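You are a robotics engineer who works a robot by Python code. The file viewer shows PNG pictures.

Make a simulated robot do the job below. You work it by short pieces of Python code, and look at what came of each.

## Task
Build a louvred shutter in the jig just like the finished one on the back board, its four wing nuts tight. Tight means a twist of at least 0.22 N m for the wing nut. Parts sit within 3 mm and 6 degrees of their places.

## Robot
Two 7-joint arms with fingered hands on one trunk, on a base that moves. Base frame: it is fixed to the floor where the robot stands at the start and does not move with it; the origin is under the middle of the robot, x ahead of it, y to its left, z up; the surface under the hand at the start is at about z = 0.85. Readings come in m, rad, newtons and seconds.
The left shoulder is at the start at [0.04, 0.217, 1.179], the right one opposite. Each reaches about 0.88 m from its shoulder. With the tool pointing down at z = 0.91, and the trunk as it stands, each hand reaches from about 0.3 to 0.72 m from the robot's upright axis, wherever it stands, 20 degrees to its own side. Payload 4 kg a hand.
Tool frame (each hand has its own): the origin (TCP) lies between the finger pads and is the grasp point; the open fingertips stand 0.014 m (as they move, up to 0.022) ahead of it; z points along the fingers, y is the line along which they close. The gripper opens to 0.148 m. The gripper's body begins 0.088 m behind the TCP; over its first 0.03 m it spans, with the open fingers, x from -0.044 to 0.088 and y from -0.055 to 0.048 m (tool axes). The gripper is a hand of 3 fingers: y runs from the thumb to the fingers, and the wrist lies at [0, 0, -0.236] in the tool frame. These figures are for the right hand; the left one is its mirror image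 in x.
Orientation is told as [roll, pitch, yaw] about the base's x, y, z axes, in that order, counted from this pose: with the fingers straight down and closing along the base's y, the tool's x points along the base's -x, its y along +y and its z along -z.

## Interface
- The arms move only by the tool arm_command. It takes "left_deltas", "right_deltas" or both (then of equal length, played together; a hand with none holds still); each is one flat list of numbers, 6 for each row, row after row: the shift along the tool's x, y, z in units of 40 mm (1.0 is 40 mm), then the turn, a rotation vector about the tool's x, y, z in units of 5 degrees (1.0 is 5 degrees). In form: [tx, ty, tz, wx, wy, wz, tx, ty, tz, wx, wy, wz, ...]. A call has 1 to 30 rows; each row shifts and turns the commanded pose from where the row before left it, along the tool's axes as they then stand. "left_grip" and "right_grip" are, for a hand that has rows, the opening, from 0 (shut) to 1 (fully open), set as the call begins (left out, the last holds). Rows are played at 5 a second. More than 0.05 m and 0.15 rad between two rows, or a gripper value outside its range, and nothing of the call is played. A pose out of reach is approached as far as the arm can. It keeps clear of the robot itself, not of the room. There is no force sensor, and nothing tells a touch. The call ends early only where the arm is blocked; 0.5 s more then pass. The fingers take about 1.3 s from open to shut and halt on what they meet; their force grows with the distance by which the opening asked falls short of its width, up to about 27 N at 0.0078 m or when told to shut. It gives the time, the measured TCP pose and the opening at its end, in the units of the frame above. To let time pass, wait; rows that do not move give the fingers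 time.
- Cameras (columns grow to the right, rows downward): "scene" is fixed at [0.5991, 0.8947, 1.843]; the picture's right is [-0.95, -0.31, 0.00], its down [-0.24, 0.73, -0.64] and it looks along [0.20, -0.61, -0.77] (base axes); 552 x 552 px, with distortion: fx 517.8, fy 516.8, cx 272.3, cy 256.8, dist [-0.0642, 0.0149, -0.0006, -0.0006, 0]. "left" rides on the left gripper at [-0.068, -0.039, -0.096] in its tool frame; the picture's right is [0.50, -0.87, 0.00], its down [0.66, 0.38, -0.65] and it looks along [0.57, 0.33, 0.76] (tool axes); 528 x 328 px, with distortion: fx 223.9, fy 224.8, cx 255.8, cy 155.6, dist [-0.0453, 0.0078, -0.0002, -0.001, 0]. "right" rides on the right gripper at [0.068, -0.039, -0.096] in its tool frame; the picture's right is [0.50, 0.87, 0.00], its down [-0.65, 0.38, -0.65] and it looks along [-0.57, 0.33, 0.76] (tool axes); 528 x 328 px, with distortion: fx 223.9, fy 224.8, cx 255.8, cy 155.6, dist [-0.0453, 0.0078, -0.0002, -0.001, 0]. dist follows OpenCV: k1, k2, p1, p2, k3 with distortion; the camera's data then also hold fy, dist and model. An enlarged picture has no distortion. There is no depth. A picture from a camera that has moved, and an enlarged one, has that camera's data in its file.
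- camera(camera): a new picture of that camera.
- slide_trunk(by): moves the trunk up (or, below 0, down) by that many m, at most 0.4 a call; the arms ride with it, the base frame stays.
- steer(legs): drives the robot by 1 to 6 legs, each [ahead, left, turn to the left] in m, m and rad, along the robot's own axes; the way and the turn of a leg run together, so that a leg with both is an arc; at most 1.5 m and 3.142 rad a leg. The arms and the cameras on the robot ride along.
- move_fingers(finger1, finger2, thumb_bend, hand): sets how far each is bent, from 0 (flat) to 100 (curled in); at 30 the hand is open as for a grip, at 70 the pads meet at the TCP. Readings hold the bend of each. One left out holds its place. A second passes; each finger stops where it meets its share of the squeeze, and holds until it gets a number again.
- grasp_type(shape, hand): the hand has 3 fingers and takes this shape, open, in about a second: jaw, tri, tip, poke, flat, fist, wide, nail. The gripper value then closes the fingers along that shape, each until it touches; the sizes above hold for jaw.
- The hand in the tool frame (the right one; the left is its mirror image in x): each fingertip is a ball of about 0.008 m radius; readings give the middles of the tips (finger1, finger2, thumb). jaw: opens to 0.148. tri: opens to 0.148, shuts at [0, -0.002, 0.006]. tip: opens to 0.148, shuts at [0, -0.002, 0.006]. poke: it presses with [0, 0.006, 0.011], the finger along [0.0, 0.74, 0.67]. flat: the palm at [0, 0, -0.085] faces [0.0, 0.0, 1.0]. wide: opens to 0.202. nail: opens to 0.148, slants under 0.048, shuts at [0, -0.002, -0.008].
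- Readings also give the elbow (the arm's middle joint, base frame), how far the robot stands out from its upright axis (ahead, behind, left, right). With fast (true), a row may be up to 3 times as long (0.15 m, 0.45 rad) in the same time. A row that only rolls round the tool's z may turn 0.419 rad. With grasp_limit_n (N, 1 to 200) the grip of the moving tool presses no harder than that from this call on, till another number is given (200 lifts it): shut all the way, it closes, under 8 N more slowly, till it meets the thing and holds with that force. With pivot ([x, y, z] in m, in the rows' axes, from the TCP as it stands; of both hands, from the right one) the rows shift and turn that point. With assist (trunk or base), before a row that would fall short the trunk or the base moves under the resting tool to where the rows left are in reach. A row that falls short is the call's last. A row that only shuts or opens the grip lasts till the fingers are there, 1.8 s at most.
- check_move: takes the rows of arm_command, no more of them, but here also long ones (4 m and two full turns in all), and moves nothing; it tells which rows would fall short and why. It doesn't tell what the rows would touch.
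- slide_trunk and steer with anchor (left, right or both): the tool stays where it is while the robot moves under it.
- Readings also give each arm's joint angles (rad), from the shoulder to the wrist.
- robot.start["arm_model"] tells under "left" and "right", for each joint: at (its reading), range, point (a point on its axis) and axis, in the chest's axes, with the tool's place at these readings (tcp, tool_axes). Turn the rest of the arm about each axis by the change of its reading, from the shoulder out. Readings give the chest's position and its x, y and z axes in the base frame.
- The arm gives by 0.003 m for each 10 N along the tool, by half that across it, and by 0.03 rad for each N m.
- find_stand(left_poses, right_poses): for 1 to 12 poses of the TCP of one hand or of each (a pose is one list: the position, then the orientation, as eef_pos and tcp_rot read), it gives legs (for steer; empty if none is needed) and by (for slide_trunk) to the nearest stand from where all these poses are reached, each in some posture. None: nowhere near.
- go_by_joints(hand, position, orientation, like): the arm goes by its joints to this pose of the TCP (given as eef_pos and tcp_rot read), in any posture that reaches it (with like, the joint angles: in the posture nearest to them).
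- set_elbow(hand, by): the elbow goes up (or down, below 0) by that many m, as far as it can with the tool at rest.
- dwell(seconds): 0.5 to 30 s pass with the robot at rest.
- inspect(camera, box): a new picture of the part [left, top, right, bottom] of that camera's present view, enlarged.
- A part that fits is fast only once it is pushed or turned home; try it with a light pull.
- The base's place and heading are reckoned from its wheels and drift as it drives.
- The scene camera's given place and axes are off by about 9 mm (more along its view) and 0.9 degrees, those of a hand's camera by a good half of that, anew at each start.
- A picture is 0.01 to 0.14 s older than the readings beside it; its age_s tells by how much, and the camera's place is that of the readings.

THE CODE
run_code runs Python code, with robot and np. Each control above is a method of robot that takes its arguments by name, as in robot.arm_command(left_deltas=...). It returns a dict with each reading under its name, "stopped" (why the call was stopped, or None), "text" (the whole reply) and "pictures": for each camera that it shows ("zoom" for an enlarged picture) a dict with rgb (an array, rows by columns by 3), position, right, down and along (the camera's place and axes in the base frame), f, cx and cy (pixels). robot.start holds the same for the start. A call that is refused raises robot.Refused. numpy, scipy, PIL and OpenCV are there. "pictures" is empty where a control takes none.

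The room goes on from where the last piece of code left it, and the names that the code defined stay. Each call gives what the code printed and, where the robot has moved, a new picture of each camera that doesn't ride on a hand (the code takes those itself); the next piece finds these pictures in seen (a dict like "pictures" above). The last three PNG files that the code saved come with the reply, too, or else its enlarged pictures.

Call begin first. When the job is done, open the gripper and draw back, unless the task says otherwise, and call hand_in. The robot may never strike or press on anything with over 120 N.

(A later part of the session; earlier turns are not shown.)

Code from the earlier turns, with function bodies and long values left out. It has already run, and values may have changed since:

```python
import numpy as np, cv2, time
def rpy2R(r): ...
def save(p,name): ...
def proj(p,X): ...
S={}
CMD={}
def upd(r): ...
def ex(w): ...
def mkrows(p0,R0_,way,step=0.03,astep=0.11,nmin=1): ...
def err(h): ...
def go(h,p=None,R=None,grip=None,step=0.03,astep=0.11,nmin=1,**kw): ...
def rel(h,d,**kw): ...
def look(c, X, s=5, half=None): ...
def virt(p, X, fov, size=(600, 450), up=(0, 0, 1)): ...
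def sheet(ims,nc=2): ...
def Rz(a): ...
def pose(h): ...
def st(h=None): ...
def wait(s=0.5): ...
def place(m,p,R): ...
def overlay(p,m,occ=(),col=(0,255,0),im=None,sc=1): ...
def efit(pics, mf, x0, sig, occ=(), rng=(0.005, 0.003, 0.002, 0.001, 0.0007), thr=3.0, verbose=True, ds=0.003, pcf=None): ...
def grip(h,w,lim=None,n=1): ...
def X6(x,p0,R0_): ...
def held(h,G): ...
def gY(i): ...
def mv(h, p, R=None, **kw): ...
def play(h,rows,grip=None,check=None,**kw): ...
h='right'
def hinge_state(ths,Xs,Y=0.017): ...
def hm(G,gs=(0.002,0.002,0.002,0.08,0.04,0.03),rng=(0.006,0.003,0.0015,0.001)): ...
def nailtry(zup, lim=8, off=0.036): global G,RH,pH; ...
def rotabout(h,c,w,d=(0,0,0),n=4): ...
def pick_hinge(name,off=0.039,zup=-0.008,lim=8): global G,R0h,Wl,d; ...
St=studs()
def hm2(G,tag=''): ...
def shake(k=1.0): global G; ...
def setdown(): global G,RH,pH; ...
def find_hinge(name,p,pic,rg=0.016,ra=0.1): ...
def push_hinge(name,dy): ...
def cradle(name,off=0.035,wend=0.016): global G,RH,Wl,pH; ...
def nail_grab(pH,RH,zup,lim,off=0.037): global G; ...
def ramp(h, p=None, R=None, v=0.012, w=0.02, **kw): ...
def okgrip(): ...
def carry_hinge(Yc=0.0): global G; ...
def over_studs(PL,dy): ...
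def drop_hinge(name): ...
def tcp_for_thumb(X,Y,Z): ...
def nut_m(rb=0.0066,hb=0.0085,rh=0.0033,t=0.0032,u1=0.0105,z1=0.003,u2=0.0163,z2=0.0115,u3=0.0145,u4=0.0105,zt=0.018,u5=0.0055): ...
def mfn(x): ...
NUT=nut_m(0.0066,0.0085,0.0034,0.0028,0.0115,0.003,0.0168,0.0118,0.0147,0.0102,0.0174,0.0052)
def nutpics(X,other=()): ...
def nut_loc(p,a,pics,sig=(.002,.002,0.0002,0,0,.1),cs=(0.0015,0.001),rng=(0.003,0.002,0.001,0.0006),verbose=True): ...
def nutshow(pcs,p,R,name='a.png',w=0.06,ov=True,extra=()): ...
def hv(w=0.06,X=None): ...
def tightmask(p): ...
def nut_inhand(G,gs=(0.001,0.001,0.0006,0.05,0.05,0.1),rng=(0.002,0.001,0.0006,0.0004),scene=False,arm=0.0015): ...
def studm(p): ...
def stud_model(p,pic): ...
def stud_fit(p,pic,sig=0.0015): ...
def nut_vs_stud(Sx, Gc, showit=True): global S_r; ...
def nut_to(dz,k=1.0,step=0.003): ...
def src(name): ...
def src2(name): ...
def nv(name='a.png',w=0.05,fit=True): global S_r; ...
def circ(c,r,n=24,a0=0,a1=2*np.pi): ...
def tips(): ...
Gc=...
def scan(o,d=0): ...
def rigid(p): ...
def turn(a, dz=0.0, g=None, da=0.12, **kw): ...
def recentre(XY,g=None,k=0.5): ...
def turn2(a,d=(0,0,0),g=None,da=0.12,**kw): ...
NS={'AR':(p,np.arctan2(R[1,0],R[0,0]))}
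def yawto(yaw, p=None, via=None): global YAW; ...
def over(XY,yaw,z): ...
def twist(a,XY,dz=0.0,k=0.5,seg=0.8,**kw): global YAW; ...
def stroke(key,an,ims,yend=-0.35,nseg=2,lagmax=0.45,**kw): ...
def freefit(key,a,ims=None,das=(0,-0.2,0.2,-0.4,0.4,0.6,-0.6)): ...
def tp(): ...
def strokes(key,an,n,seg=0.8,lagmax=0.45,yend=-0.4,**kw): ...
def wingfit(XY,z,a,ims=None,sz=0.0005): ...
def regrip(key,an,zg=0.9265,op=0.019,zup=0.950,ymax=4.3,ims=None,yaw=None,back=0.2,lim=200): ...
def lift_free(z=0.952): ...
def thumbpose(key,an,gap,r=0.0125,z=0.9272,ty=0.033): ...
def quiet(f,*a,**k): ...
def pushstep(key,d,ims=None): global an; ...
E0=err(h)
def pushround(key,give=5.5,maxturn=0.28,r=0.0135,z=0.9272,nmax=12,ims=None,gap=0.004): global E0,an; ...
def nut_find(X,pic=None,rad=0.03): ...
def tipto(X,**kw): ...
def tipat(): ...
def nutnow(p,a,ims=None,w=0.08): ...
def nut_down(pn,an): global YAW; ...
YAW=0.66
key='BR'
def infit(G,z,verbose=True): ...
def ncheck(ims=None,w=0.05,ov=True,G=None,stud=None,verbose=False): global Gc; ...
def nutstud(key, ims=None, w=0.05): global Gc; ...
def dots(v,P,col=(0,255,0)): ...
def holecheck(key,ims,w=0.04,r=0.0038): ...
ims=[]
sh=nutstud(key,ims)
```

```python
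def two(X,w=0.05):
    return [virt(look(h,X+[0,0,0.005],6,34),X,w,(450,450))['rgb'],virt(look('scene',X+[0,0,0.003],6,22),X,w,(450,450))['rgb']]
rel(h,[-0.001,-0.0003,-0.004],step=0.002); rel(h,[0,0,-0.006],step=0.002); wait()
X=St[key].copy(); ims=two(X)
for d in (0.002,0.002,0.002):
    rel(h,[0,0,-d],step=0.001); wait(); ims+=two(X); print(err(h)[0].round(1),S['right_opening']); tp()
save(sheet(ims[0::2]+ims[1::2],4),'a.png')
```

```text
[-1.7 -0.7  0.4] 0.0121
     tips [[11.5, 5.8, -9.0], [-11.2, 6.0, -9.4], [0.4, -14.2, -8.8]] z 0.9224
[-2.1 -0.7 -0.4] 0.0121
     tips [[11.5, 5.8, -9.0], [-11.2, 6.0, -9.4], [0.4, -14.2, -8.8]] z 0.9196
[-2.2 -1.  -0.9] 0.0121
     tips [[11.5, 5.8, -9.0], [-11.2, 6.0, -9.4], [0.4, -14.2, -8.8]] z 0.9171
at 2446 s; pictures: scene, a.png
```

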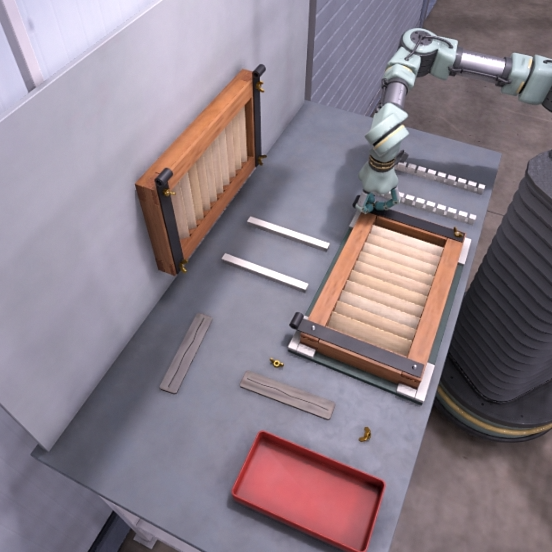

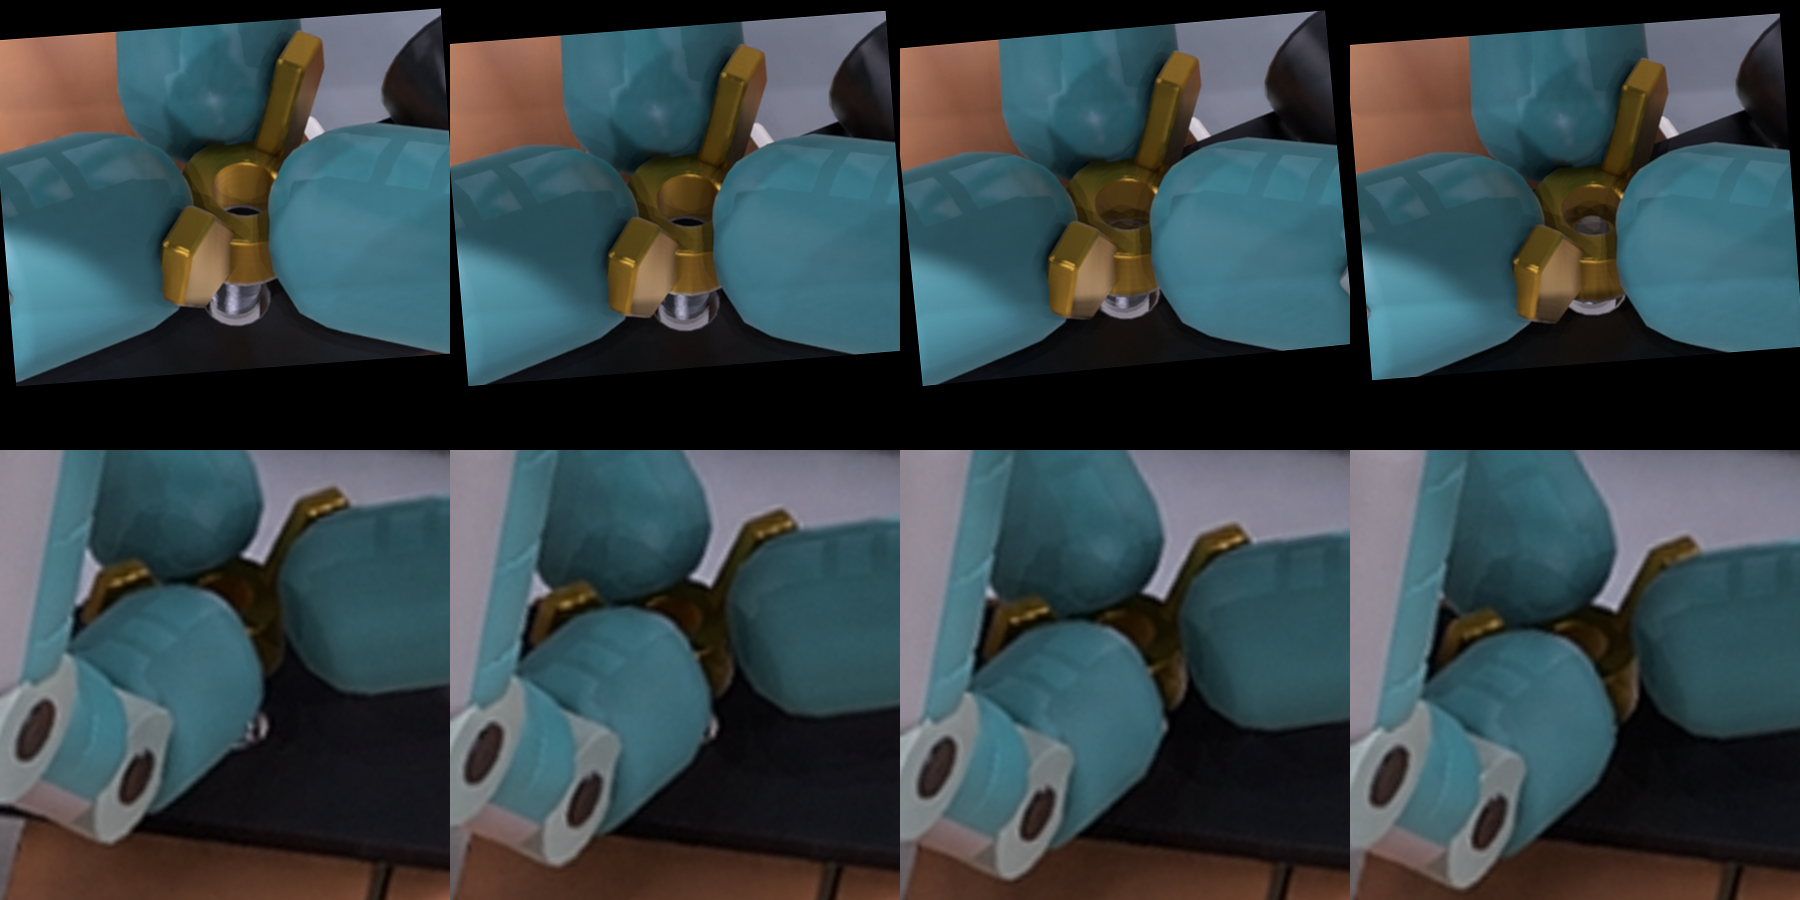

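```python
rel(h,[0,0,-0.0012]); wait(); ims=two(X)
turn2(0.27,[0,0,-0.0002],g=Gc[0]); YAW-=0.27; wait(); ims+=two(X); print(err(h)[0].round(1),S['right_opening']); tp()
rel(h,[0,0,0.001]); grip(h,0.018,lim=5); grip(h,0.03,lim=10); wait(); ims+=two(X)
rel(h,[0,0,0.03],step=0.006); wait()
NS[key]=(np.r_[St[key][:2],0.9145],YAW); p,an=freefit(key,YAW,ims)
save(sheet(ims[0::2]+ims[1::2],4),'a.png')
```

```text
[-1.  -1.7  0.1] 0.0128
     tips [[11.4, 4.7, -8.6], [-10.6, 6.8, -8.7], [0.4, -14.2, -8.8]] z 0.9167
free nut 0.95 0.81 [ 0.1105 -0.1977  0.9152] ang 0.479
at 2453 s; pictures: scene, a.png
```

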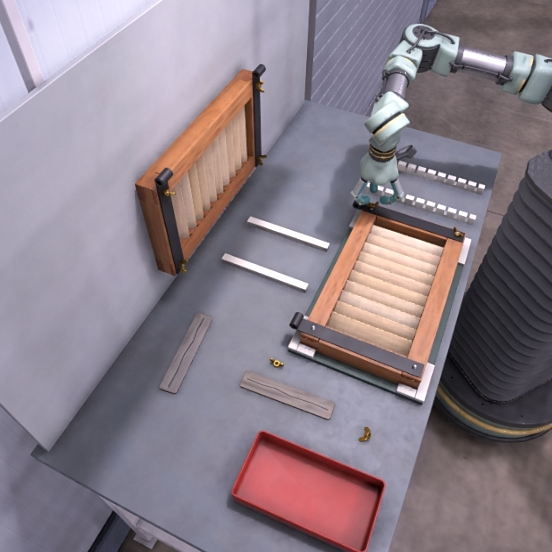

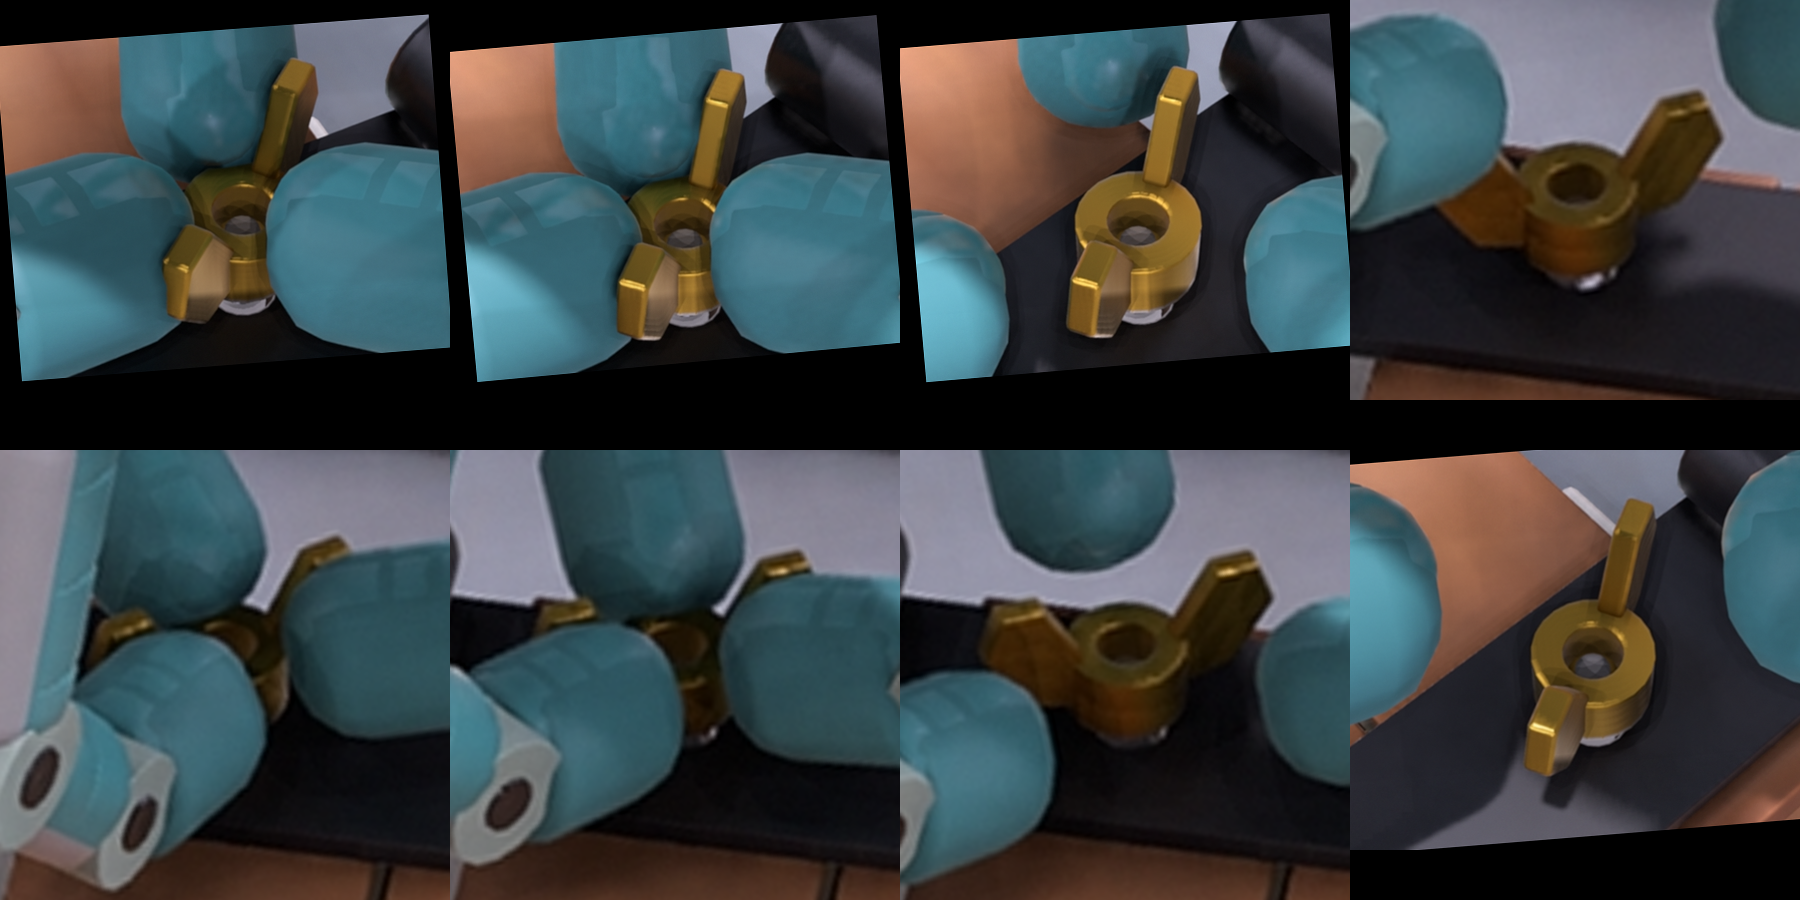

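```python
rel(h,[-0.02,0,0.04]); upd(robot.grasp_type(shape='poke',hand=h))
yawto(np.pi); Rs=ex([0.25,0,0])@rpy2R([0,0,np.pi]); print(Rs.round(2)); gt=np.array([0.0003,0.0003,0.0055])
PH=an+np.pi/2; RC=0.0157
def pinpos(c,ph,z,r=None): r=RC if r is None else r; return np.array([c[0]+r*np.cos(ph),c[1]+r*np.sin(ph),z])
go(h,pinpos(St[key],PH,0.96)-Rs@gt,Rs); go(h,pinpos(St[key],PH,0.946)-Rs@gt-err(h)[0]/1e3,step=0.006); wait(); st(h); tp()
def nutcmd(key,a,z,ims=None,das=(0,0.2,-0.2,0.4,-0.4),scene=False):
    # the nut on its stud, seen by the hand camera, in the frame of the commands
    X=np.r_[St[key][:2],z]; zp=tightmask(rigid(look(h,X+[0,0,0.007],6,34))); best=None
    sd=np.cross(X-zp['position'],[0,0,1]); sd/=np.linalg.norm(sd); fw=np.cross([0,0,1],sd)
    for ds in (0*sd,sd*0.002,-sd*0.002,fw*0.002,-fw*0.002):
        for da in das:
            x=efit([zp],lambda x:place(NUT,*X6(x,X+ds,Rz(a+da))),np.zeros(6),np.array((0.0015,0.0015,0.0002,0,0,0.15)),rng=(0.002,0.001,0.0005),ds=0.0008,verbose=False)
            n,m=efit.info[0]; sc=m*m/max(n,1)
            if best is None or sc>best[0]: best=(sc,m/max(n,1),m,X6(x,X+ds,Rz(a+da)))
        if best[1]>0.93 and best[2]>150: break
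    _,q,m,(p,R)=best; a1=a+(np.arctan2(R[1,0],R[0,0])-a+np.pi/2)%np.pi-np.pi/2; nutcmd.q=q; nutcmd.m=m
    if ims is not None:
        ims.append(overlay(virt(zp,p+[0,0,0.006],0.06,(450,400)),place(NUT,p,R)))
        if scene: ims.append(virt(look('scene',X+[0,0,0.005],6,22),X+[0,0,0.006],0.06,(450,400))['rgb'])
    return p-pose(h)[0]+CMD[h][0],a1
ims=[]; c,an=nutcmd(key,an,0.9152,ims,scene=True); print(c,an,nutcmd.q,nutcmd.m,err(h)); save(sheet(ims,2),'a.png')
```

```text
[[ 1.   -0.    0.  ]
 [-0.   -0.97  0.25]
 [-0.   -0.25 -0.97]]
right [ 0.1008 -0.1876  0.9505] [-0.25   0.    -3.139] open 0.0001 err [-3.8 -2.1 -0.4] [ 0. -0.  2.] q [ 1.82  0.97 -1.93  1.89 -1.92  1.35 -0.17] elb [ 0.12 -0.52  1.23]
     tips [[15.4, 9.4, -32.6], [-15.6, 9.2, -32.2], [-0.4, 0.1, 5.8]] z 0.9505
[ 0.1141 -0.1978  0.9156] 0.48829074451435384 0.9212598425196851 234 (array([-3.8289, -2.1414, -0.4065]), array([ 0.    , -0.    ,  2.1831]))
at 2464 s; pictures: scene, a.png
```

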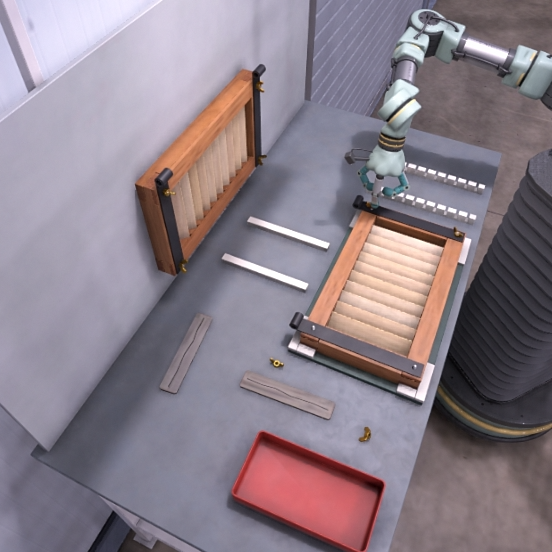

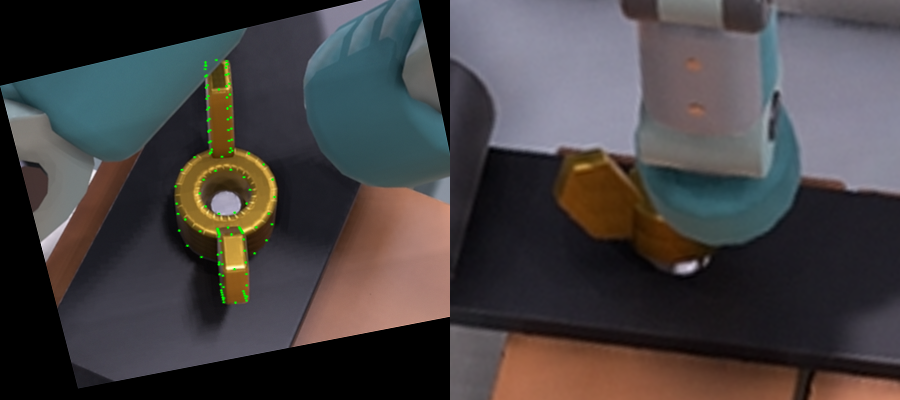

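```python
C=np.array([0.1138,-0.1976]); ZN=0.9152; DZ=0.0004
def circle(dph,dphi=0.22,pitch=0.001):
    global PH,ZN
    n=int(np.ceil(dph/dphi)); way=[]
    for i in range(1,n+1):
        ph=PH-dph*i/n; z=max(0.9096,ZN-pitch*dph*i/n/(2*np.pi)); way.append((pinpos(C,ph,z+0.0128+DZ)-Rs@gt,Rs))
    play(h,mkrows(*CMD[h],way,1,1),check=False); PH=ph; ZN=z
def pinstate():
    e=err(h)[0]-E0[0]; t=np.array([np.sin(PH),-np.cos(PH),0]); r=np.array([np.cos(PH),np.sin(PH),0])
    print('   PH %.2f'%PH,'give along %.1f radial %.1f up %.1f'%(e@t,e@r,e[2]),'thumb',(np.array(S['right_fingertips'][2])*1e3).round(1)); return e@t
go(h,pinpos(C,PH,ZN+0.0128+DZ)-Rs@gt,step=0.004); wait(); E0=(np.array([-2.8,-1.6,-0.3]),err(h)[1]); pinstate()
ims=[]
for i in range(4):
    circle(np.pi/2); wait(); pinstate(); ims+=two(St[key],0.07)
save(sheet(ims[0::2]+ims[1::2],4),'a.png')
```

```text
PH 2.05 give along 1.1 radial 0.5 up 1.8 thumb [-0.4  0.1  5.8]
   PH 0.48 give along -1.1 radial 1.4 up 1.6 thumb [ 0.3 -0.2  5.9]
   PH -1.09 give along -0.5 radial 0.8 up -0.1 thumb [-0.2  1.4  4.8]
   PH -2.66 give along -1.1 radial 1.9 up 2.2 thumb [0.  0.6 6. ]
   PH -4.23 give along -0.3 radial 1.6 up 0.8 thumb [-0.2 -1.3  5.9]
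at 2477 s; pictures: scene, a.png
```

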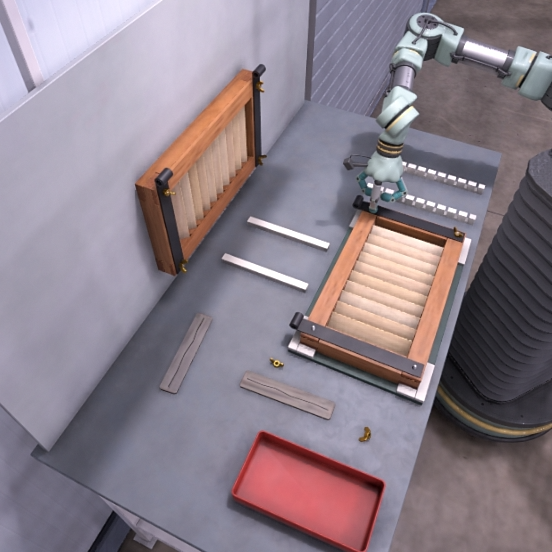

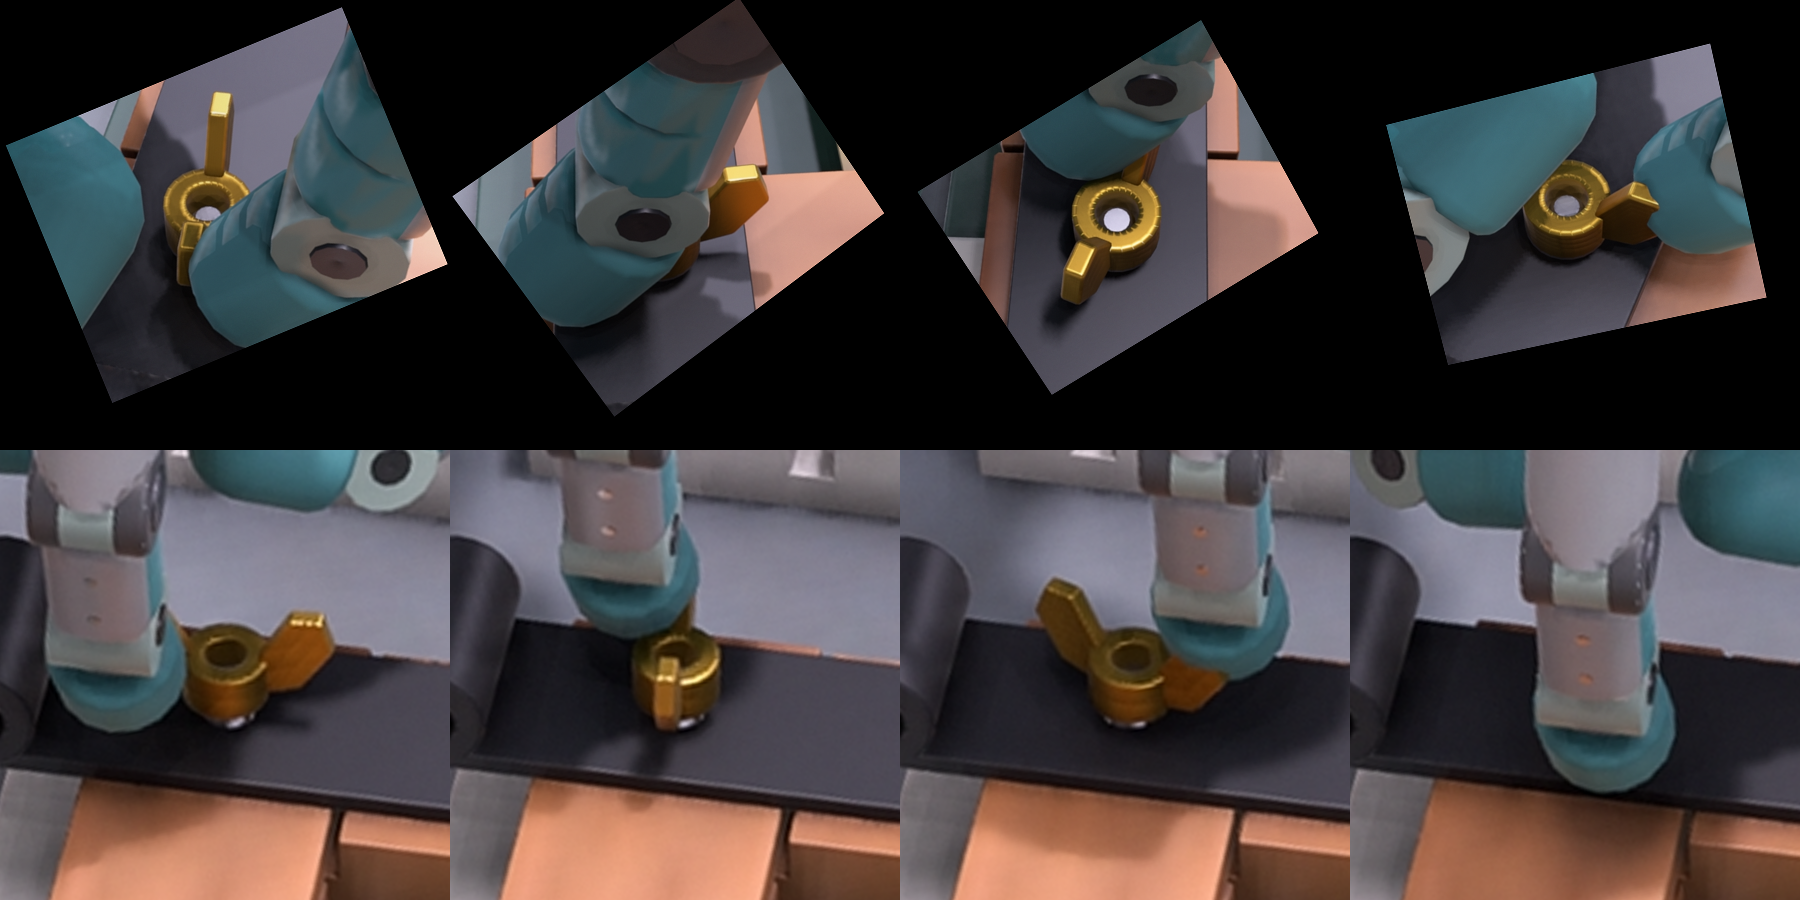

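```python
RC=0.0150; DZ=-0.0004
def nutz(key,ims=None):
    X=np.r_[St[key][:2],ZN]; zs=tightmask(look('scene',X+[0,0,0.006],6,22)); best=None
    for a in PH-0.65+np.array([0,-0.2,0.2,-0.4,0.4]):
      for dz in (0,0.001,-0.001):
        x=efit([zs],lambda x:place(NUT,*X6(x,X+[0,0,dz],Rz(a))),np.zeros(6),np.array((0.0002,0.0002,0.0012,0,0,0.15)),rng=(0.0015,0.001,0.0005),ds=0.0008,verbose=False)
        n,m=efit.info[0]; sc=m*m/max(n,1)
        if best is None or sc>best[0]: best=(sc,m/max(n,1),X6(x,X+[0,0,dz],Rz(a)))
    _,q,(p,R)=best; a1=PH-0.65+(np.arctan2(R[1,0],R[0,0])-PH+0.65+np.pi/2)%np.pi-np.pi/2
    print('nut z %.4f (expected %.4f) lead %.2f q %.2f'%(p[2],ZN,PH-a1,q))
    if ims is not None: ims+=[virt(look(h,X+[0,0,0.006],6,34),X+[0,0,0.006],0.05,(450,400))['rgb'],overlay(virt(zs,X+[0,0,0.006],0.05,(450,400)),place(NUT,p,R))]
    return p[2],a1
ims=[]
circle(2*np.pi-np.pi/2); wait(); pinstate(); nutz(key,ims)
circle(2*np.pi); wait(); pinstate(); nutz(key,ims)
save(sheet(ims,4),'a.png')
```

```text
PH -8.95 give along -2.5 radial -1.0 up 1.9 thumb [ 0.1 -0.6  6.1]
nut z 0.9123 (expected 0.9135) lead 0.96 q 0.51
   PH -15.23 give along -2.0 radial 0.1 up 1.8 thumb [ 0.1 -0.2  6.1]
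nut z 0.9110 (expected 0.9125) lead 1.06 q 0.52
at 2491 s; pictures: scene, a.png
```

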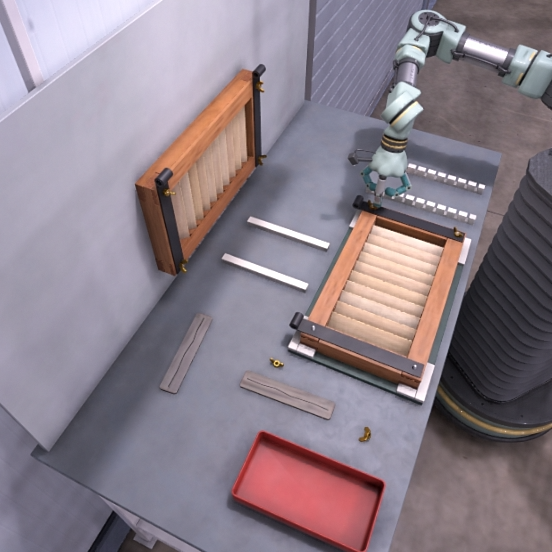

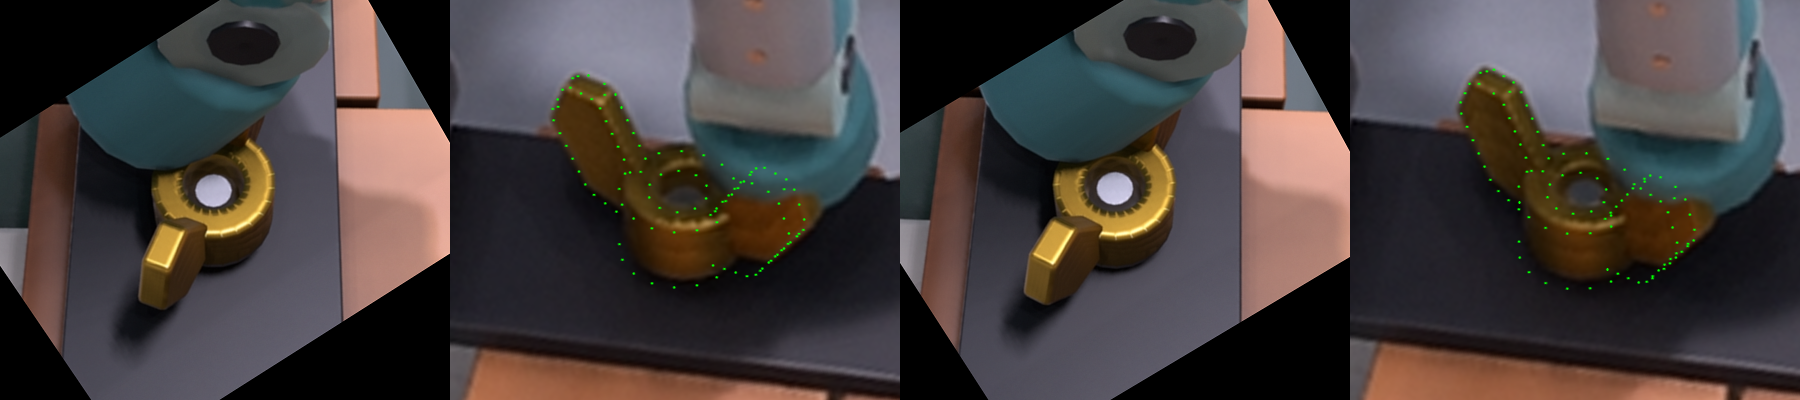

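```python
ims=[]; GV=[]
def spin(n,seg=np.pi/4,thr=-4.0):
    for i in range(n):
        circle(seg); wait(0.5); g=pinstate(); GV.append((PH,g))
        if g<thr: return True
    return False
t=spin(16)
X=np.r_[St[key][:2],ZN+0.006]; ims=two(X); save(sheet(ims,2),'a.png'); print(ZN)
```

```text
PH -16.01 give along -0.1 radial -0.3 up -0.1 thumb [-0.2 -0.9  7.5]
   PH -16.80 give along -0.7 radial -0.3 up 2.0 thumb [-0.1 -1.1  6.8]
   PH -17.59 give along 0.2 radial 0.6 up 1.3 thumb [ 0.6 -1.1  5.7]
   PH -18.37 give along -0.8 radial -0.4 up 1.5 thumb [ 0.4 -0.3  6.9]
   PH -19.16 give along -1.0 radial 0.8 up 0.3 thumb [ 0.  -0.2  6.2]
   PH -19.94 give along -1.0 radial 2.7 up 0.4 thumb [-0.2  1.   5. ]
   PH -20.73 give along -2.1 radial 0.9 up 0.5 thumb [-0.2  0.4  5.4]
   PH -21.51 give along -1.2 radial -1.0 up 2.0 thumb [ 0.8 -0.3  6.2]
   PH -22.30 give along -0.0 radial 1.3 up -0.0 thumb [-0.4 -1.7  6.9]
   PH -23.08 give along 0.2 radial -0.2 up 1.1 thumb [ 0.  -0.1  6.2]
   PH -23.87 give along 0.0 radial 0.7 up 1.2 thumb [ 0.5 -1.2  6.2]
   PH -24.65 give along -1.2 radial 1.3 up -0.2 thumb [-0.6  0.1  5.5]
   PH -25.44 give along -0.3 radial -0.2 up 1.8 thumb [-0.1  0.4  5.6]
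   PH -26.23 give along -2.3 radial -0.3 up 2.0 thumb [1.  1.2 4.8]
   PH -27.01 give along -1.4 radial -0.1 up 2.3 thumb [-0.4  2.1  5.5]
   PH -27.80 give along -2.2 radial 0.8 up 1.5 thumb [0.2 0.2 6.2]
0.9104499999999994
at 2523 s; pictures: scene, a.png
```

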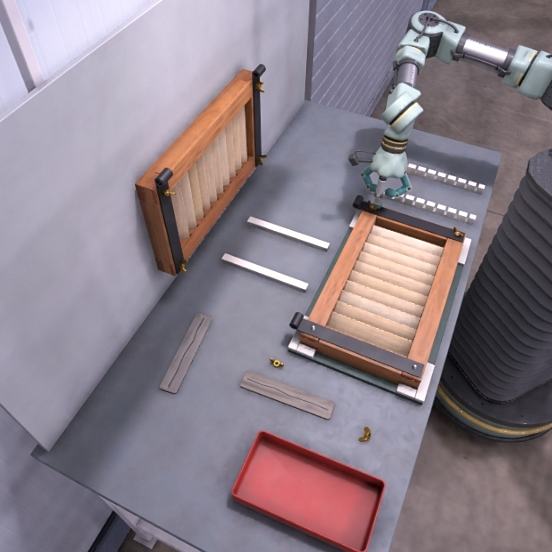

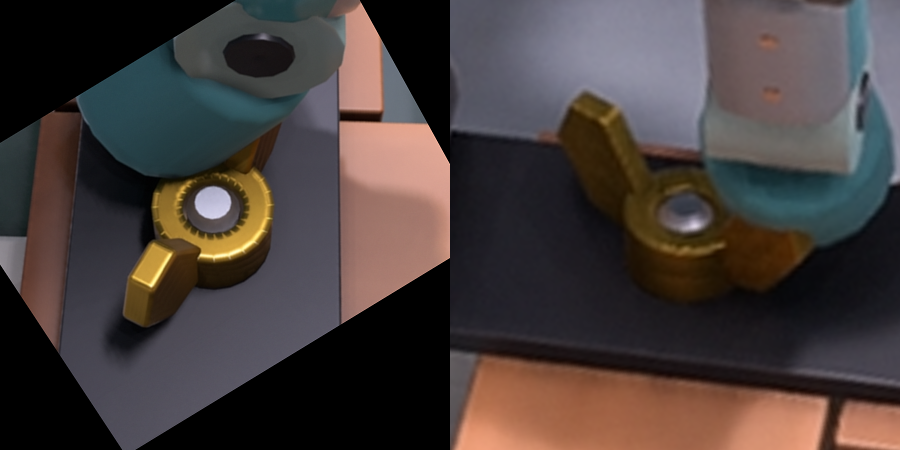

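```python
def spin(n,seg=0.4,thr=-3.6,ims=None):
    for i in range(n):
        circle(seg); wait(0.5); g=pinstate(); t=np.array([np.sin(PH),-np.cos(PH),0])
        tg=(Rs@(np.array(S['right_fingertips'][2])-gt))@t*1e3; GV.append((PH,g,tg))
        if ims is not None: ims.append(virt(look('scene',St[key],6,22),St[key],0.06,(300,300))['rgb'])
        if g+tg<thr-1.2 or g<thr: return True
    return False
ims=[]; t=spin(16,ims=ims); print(t,ZN)
save(sheet(ims[-12:],6),'a.png')
```

```text
PH -28.20 give along -2.5 radial 0.1 up 1.3 thumb [0.1 0.4 6.1]
   PH -28.60 give along -1.7 radial -0.4 up 0.5 thumb [-0.5 -0.8  5.9]
   PH -29.00 give along -0.9 radial -1.3 up -0.2 thumb [-0.6 -1.3  5.8]
   PH -29.40 give along 0.2 radial 1.6 up 0.7 thumb [-1.2  0.1  6. ]
   PH -29.80 give along -0.7 radial 1.1 up 1.1 thumb [ 0.3 -1.4  6.3]
   PH -30.20 give along -0.5 radial 0.3 up 1.8 thumb [-0.6 -0.6  6.7]
   PH -30.60 give along -2.3 radial 1.5 up 1.3 thumb [-0.3 -0.9  7.7]
   PH -31.00 give along -2.7 radial 0.4 up 2.1 thumb [ 0.3 -1.7  5.5]
   PH -31.40 give along -2.7 radial -0.4 up 2.0 thumb [ 0.2 -1.3  8.1]
True 0.9098770422048689
at 2536 s; pictures: scene, a.png
```

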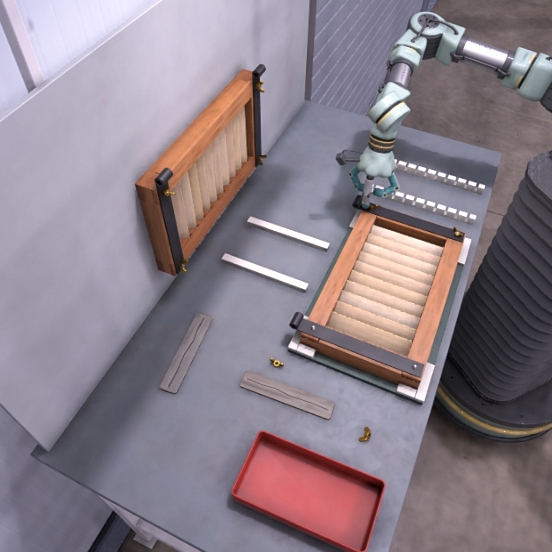

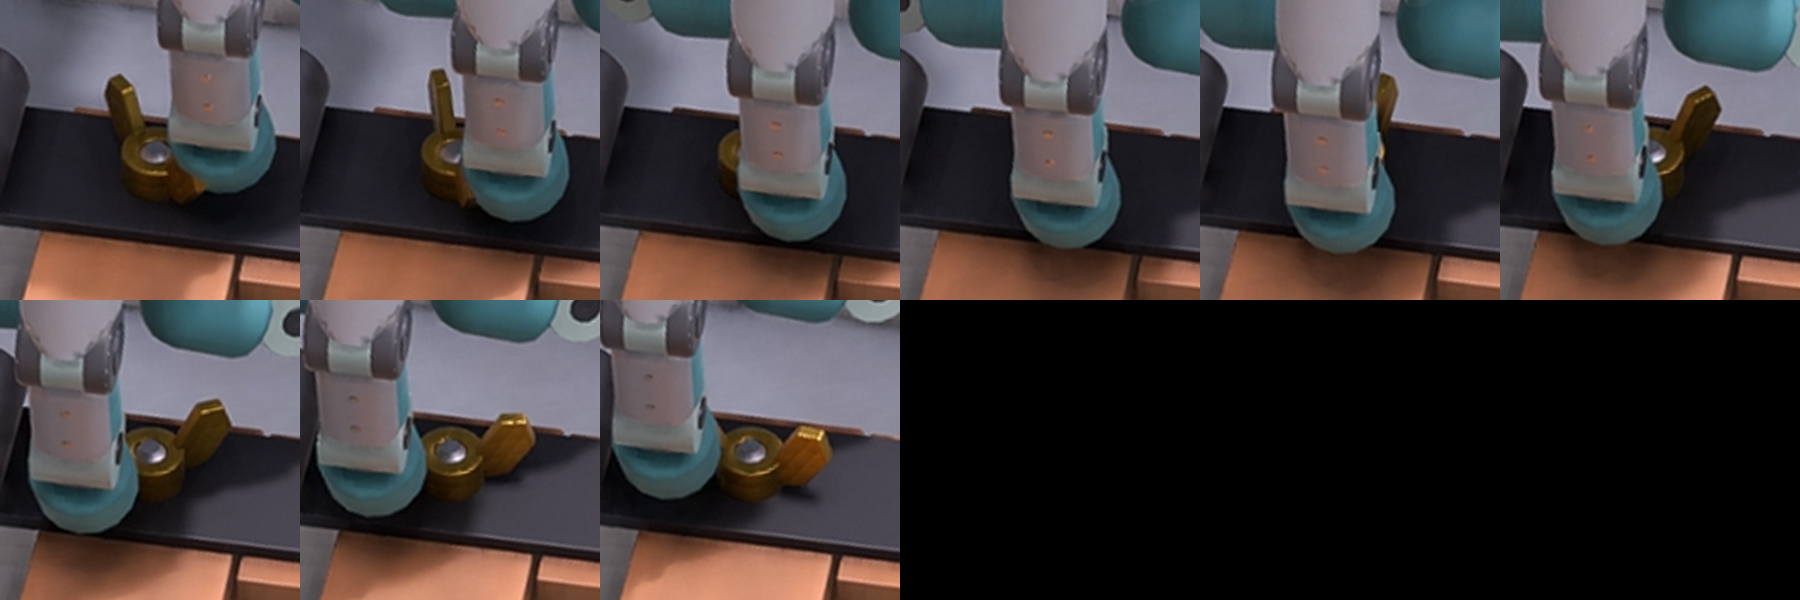

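```python
ims=[]; t=spin(5,seg=0.25,thr=-4.5,ims=ims); print(t,ZN)
save(sheet(ims[-12:],6),'a.png')
```

```text
PH -31.65 give along -4.4 radial -0.2 up 2.1 thumb [-0.3 -0.3  6.9]
   PH -31.90 give along -3.5 radial 0.2 up 2.6 thumb [-0.7 -0.9  7.5]
   PH -32.15 give along -5.1 radial -0.1 up 2.2 thumb [ 0.  -1.3  6.4]
True 0.9097576759975501
at 2541 s; pictures: scene, a.png
```

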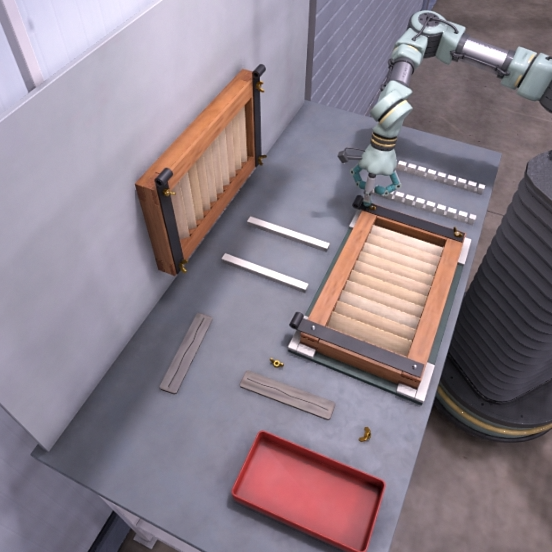

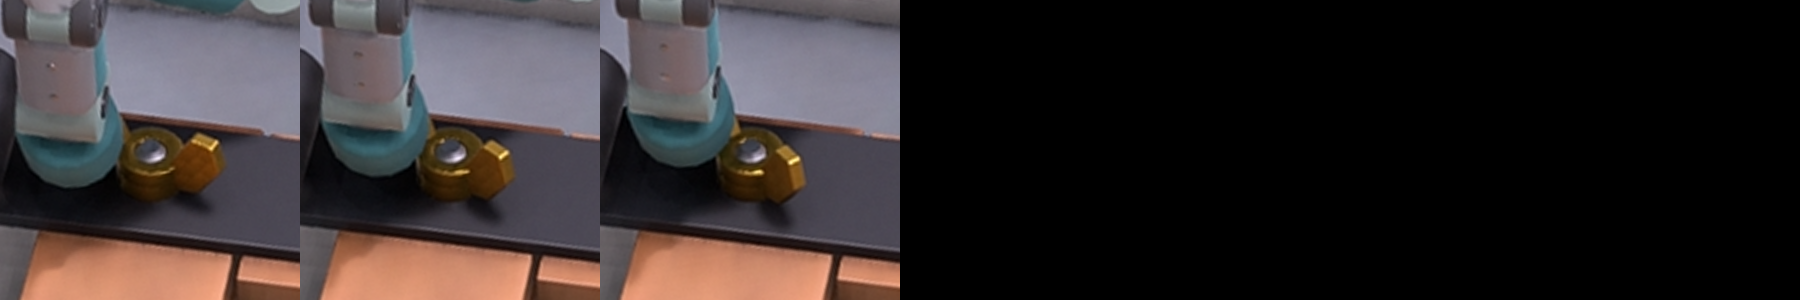

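```python
def unpin(back=0.75):
    global PH
    way=[(pinpos(C,PH+back*i/4,ZN+0.0128+DZ)-Rs@gt,Rs) for i in range(1,5)]; play(h,mkrows(*CMD[h],way,1,1),check=False); PH+=back; wait(); pinstate()
    rel(h,[0,0,0.035],step=0.008)
a_est=PH-0.4; unpin()
rel(h,[-0.02,0,0.02]); go(h,None,rpy2R([0,0,np.pi])); YAW=np.pi
upd(robot.grasp_type(shape='jaw',hand=h)); grip(h,0.05,lim=200)
mv(h,np.r_[St[key][:2],0.965]); wait()
NS[key]=(np.r_[St[key][:2],0.9097],a_est); ims=[]; p,an=freefit(key,a_est%np.pi,ims); save(sheet(ims,2),'a.png')
```

```text
PH -31.40 give along 0.1 radial 0.3 up 1.4 thumb [0.7 5.5 2.5]
free nut 0.98 0.62 [ 0.1105 -0.1977  0.9102] ang 2.375
at 2551 s; pictures: scene, a.png
```

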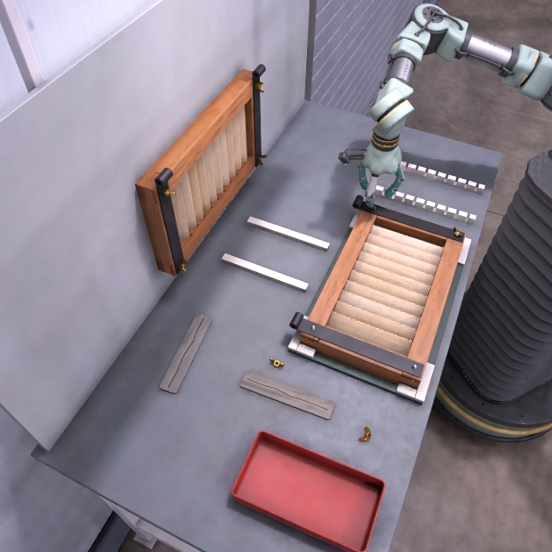

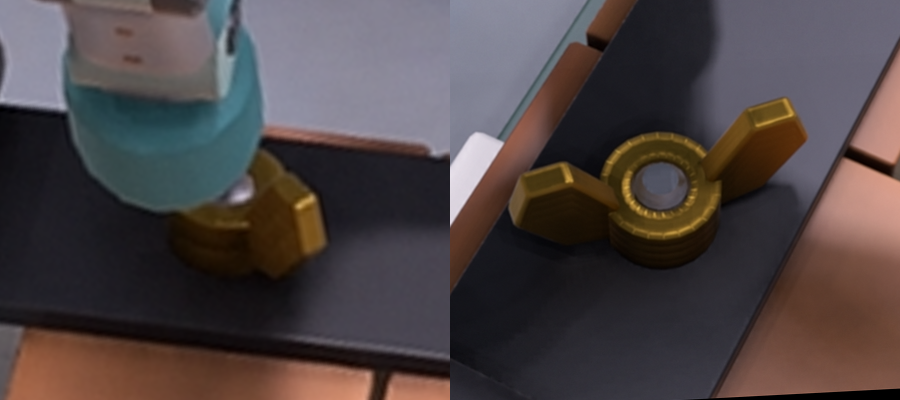

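```python
def pushstep(key,d,ims=None):
    global an
    Rt=CMD[h][1]; rel(h,Rt[:,1]*d); wait(0.5)
    c,a=nutcmd(key,an,0.9097,ims,das=(0,-0.1,0.1)); T=np.array(S['right_fingertips'])
    if nutcmd.q>0.75: an=a
    e=Rt.T@(err(h)[0]-E0[0]); ew=Rt.T@(err(h)[1]-E0[1]); gc=Rt.T@(c-C0)*1e3
    print('ang %.3f q %.2f'%(a,nutcmd.q),'thumb',(T[2]*1e3).round(1),'give: read',e.round(1),'camera',(-gc).round(1),'turn',ew.round(0))
    return e,-gc
def pushsetup(key,op,r=0.0135,z=0.9272,gap=0.004,ims=None):
    global an,E0,C0
    ty=0.008+op/2
    if abs(S['right_opening']-op)>0.003: grip(h,op,lim=200)
    P=thumbpose(key,an,gap,r=r,z=z,ty=ty); off=CMD[h][0]-pose(h)[0]
    yawto(an,P+off+[0,0,max(0.025,pose(h)[0][2]-z)]); go(h,P+CMD[h][0]-pose(h)[0]+[0,0,0.022],step=0.008); wait()
    c,an=nutcmd(key,an,0.9097,ims); off=c-np.r_[St[key][:2],0.9097]; print('offset',(off*1e3).round(1),'ang',an,nutcmd.q)
    P=thumbpose(key,an,gap,r=r,z=z,ty=ty)+off; yawto(an,P+[0,0,0.022]); go(h,P,step=0.005); wait()
    C0,an=nutcmd(key,an,0.9097,ims,scene=True); E0=err(h); print('offset',((C0-np.r_[St[key][:2],0.9097])*1e3).round(1),'ang',an,nutcmd.q); tp()
an=an+np.pi; ims=[]; pushsetup(key,0.09,ims=ims); st(h)
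ims.append(virt(look('scene',St[key]+[0.02,0.02,0],4,40),St[key]+[0.02,0.02,0],0.16,(450,400))['rgb']); save(sheet(ims,4),'a.png')
```

```text
offset [ 2.7  0.3 -1.3] ang 5.507245508909446 0.9207547169811321
offset [1.5 1.5 0.6] ang 5.502013961505588 0.9438202247191011
     tips [[45.7, 25.8, 6.2], [-45.5, 26.3, 5.7], [-0.1, -52.8, 5.8]] z 0.9253
right [ 0.1287 -0.1617  0.9253] [-0.005  0.001 -0.775] open 0.0895 err [-2.6 -2.  -0.6] [-3.  4.  1.] q [ 1.87  0.7  -2.13  1.54 -1.73  1.46 -2.74] elb [ 0.11 -0.43  1.25]
at 2560 s; pictures: scene, a.png
```

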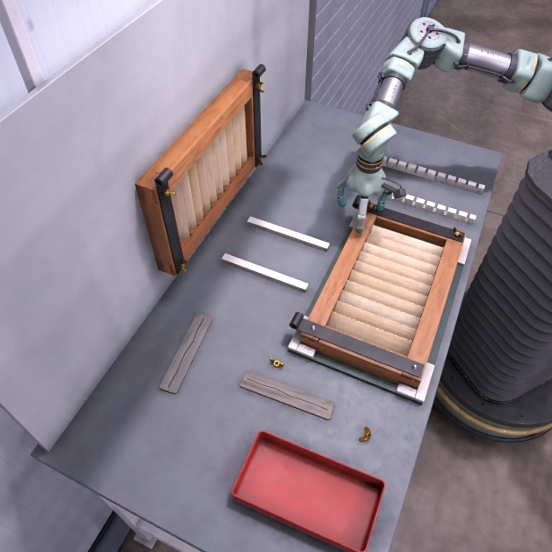

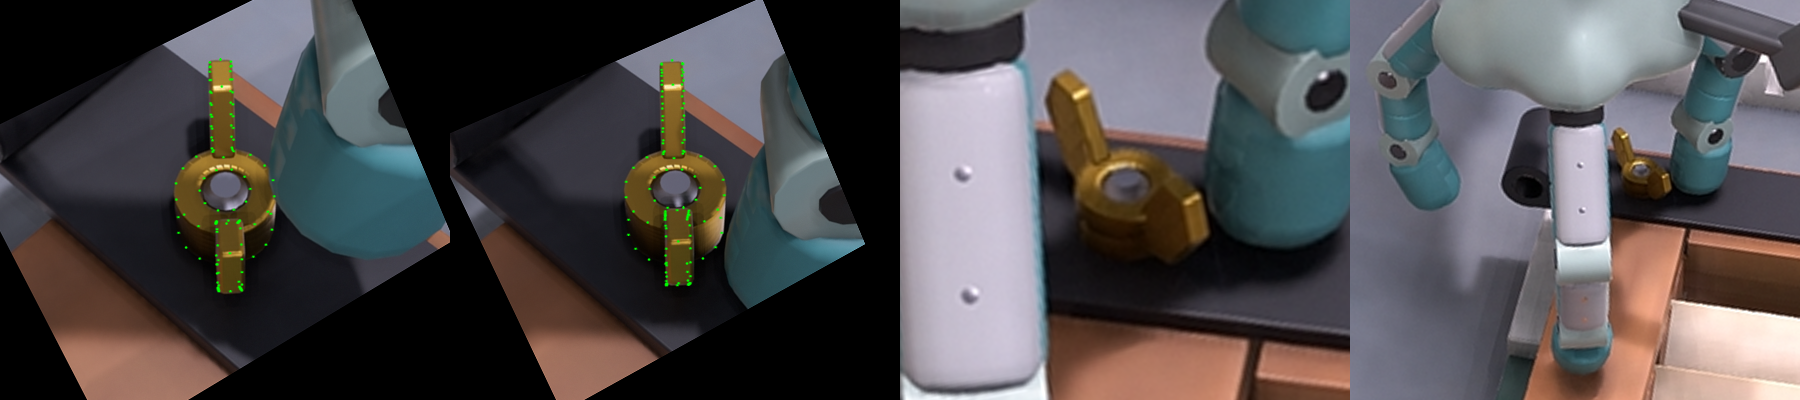

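```python
def pushes(key,give=5.5,maxturn=0.3,nmax=10,ims=None):
    a0=an
    for i in range(nmax):
        e,gc=pushstep(key,0.003 if i==0 else 0.002,ims)
        if (e[1]+gc[1])/2<-give or e[1]<-give-1.5 or a0-an>maxturn: break
    print('turned %.3f'%(a0-an))
def pushback(key,ims=None,op=None):
    global an
    Rt=CMD[h][1]; rel(h,-Rt[:,1]*0.022,step=0.004); grip(h,S['right_opening']+0.006); wait()
    print('unloaded',(Rt.T@(err(h)[0]-E0[0])).round(1)); c,an=nutcmd(key,an-0.05,0.9097,ims); print('ang',an,nutcmd.q,(Rt.T@(C0-c)*1e3).round(1))
ims=[]; pushes(key,ims=ims); save(sheet(ims[-8:],4),'a.png')
```

```text
ang 5.501 q 0.92 thumb [ -0.1 -52.8   5.8] give: read [-0.9 -1.2 -0.7] camera [-0.2 -0.6 -0.7] turn [0. 0. 0.]
ang 5.516 q 0.93 thumb [ -0.1 -52.8   5.8] give: read [ 0.4 -1.  -0.3] camera [-0.  -0.6 -0.3] turn [0. 0. 0.]
ang 5.510 q 0.92 thumb [ -0.1 -53.    6. ] give: read [-0.1 -0.2 -0.3] camera [ 0.1 -1.  -0.3] turn [0. 0. 0.]
ang 5.511 q 0.92 thumb [ -0.1 -55.9   4.7] give: read [-0.2 -1.  -0.2] camera [ 0.4 -1.7 -0.2] turn [ 3. -1.  1.]
ang 5.454 q 0.84 thumb [ -0.4 -53.6   6.1] give: read [ 1.  -3.1 -2. ] camera [ 1.6 -3.5 -2. ] turn [ 6. -1.  1.]
ang 5.496 q 0.90 thumb [ -0.4 -53.6   6.1] give: read [ 1.6 -4.7 -1.7] camera [ 1.9 -5.1 -1.7] turn [ 7. -1.  2.]
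ang 5.413 q 0.89 thumb [ -0.4 -53.6   6.1] give: read [ 1.5 -5.5  0. ] camera [ 0.7 -6.1 -0. ] turn [9. 0. 2.]
turned 0.089
at 2568 s; pictures: scene, a.png
```

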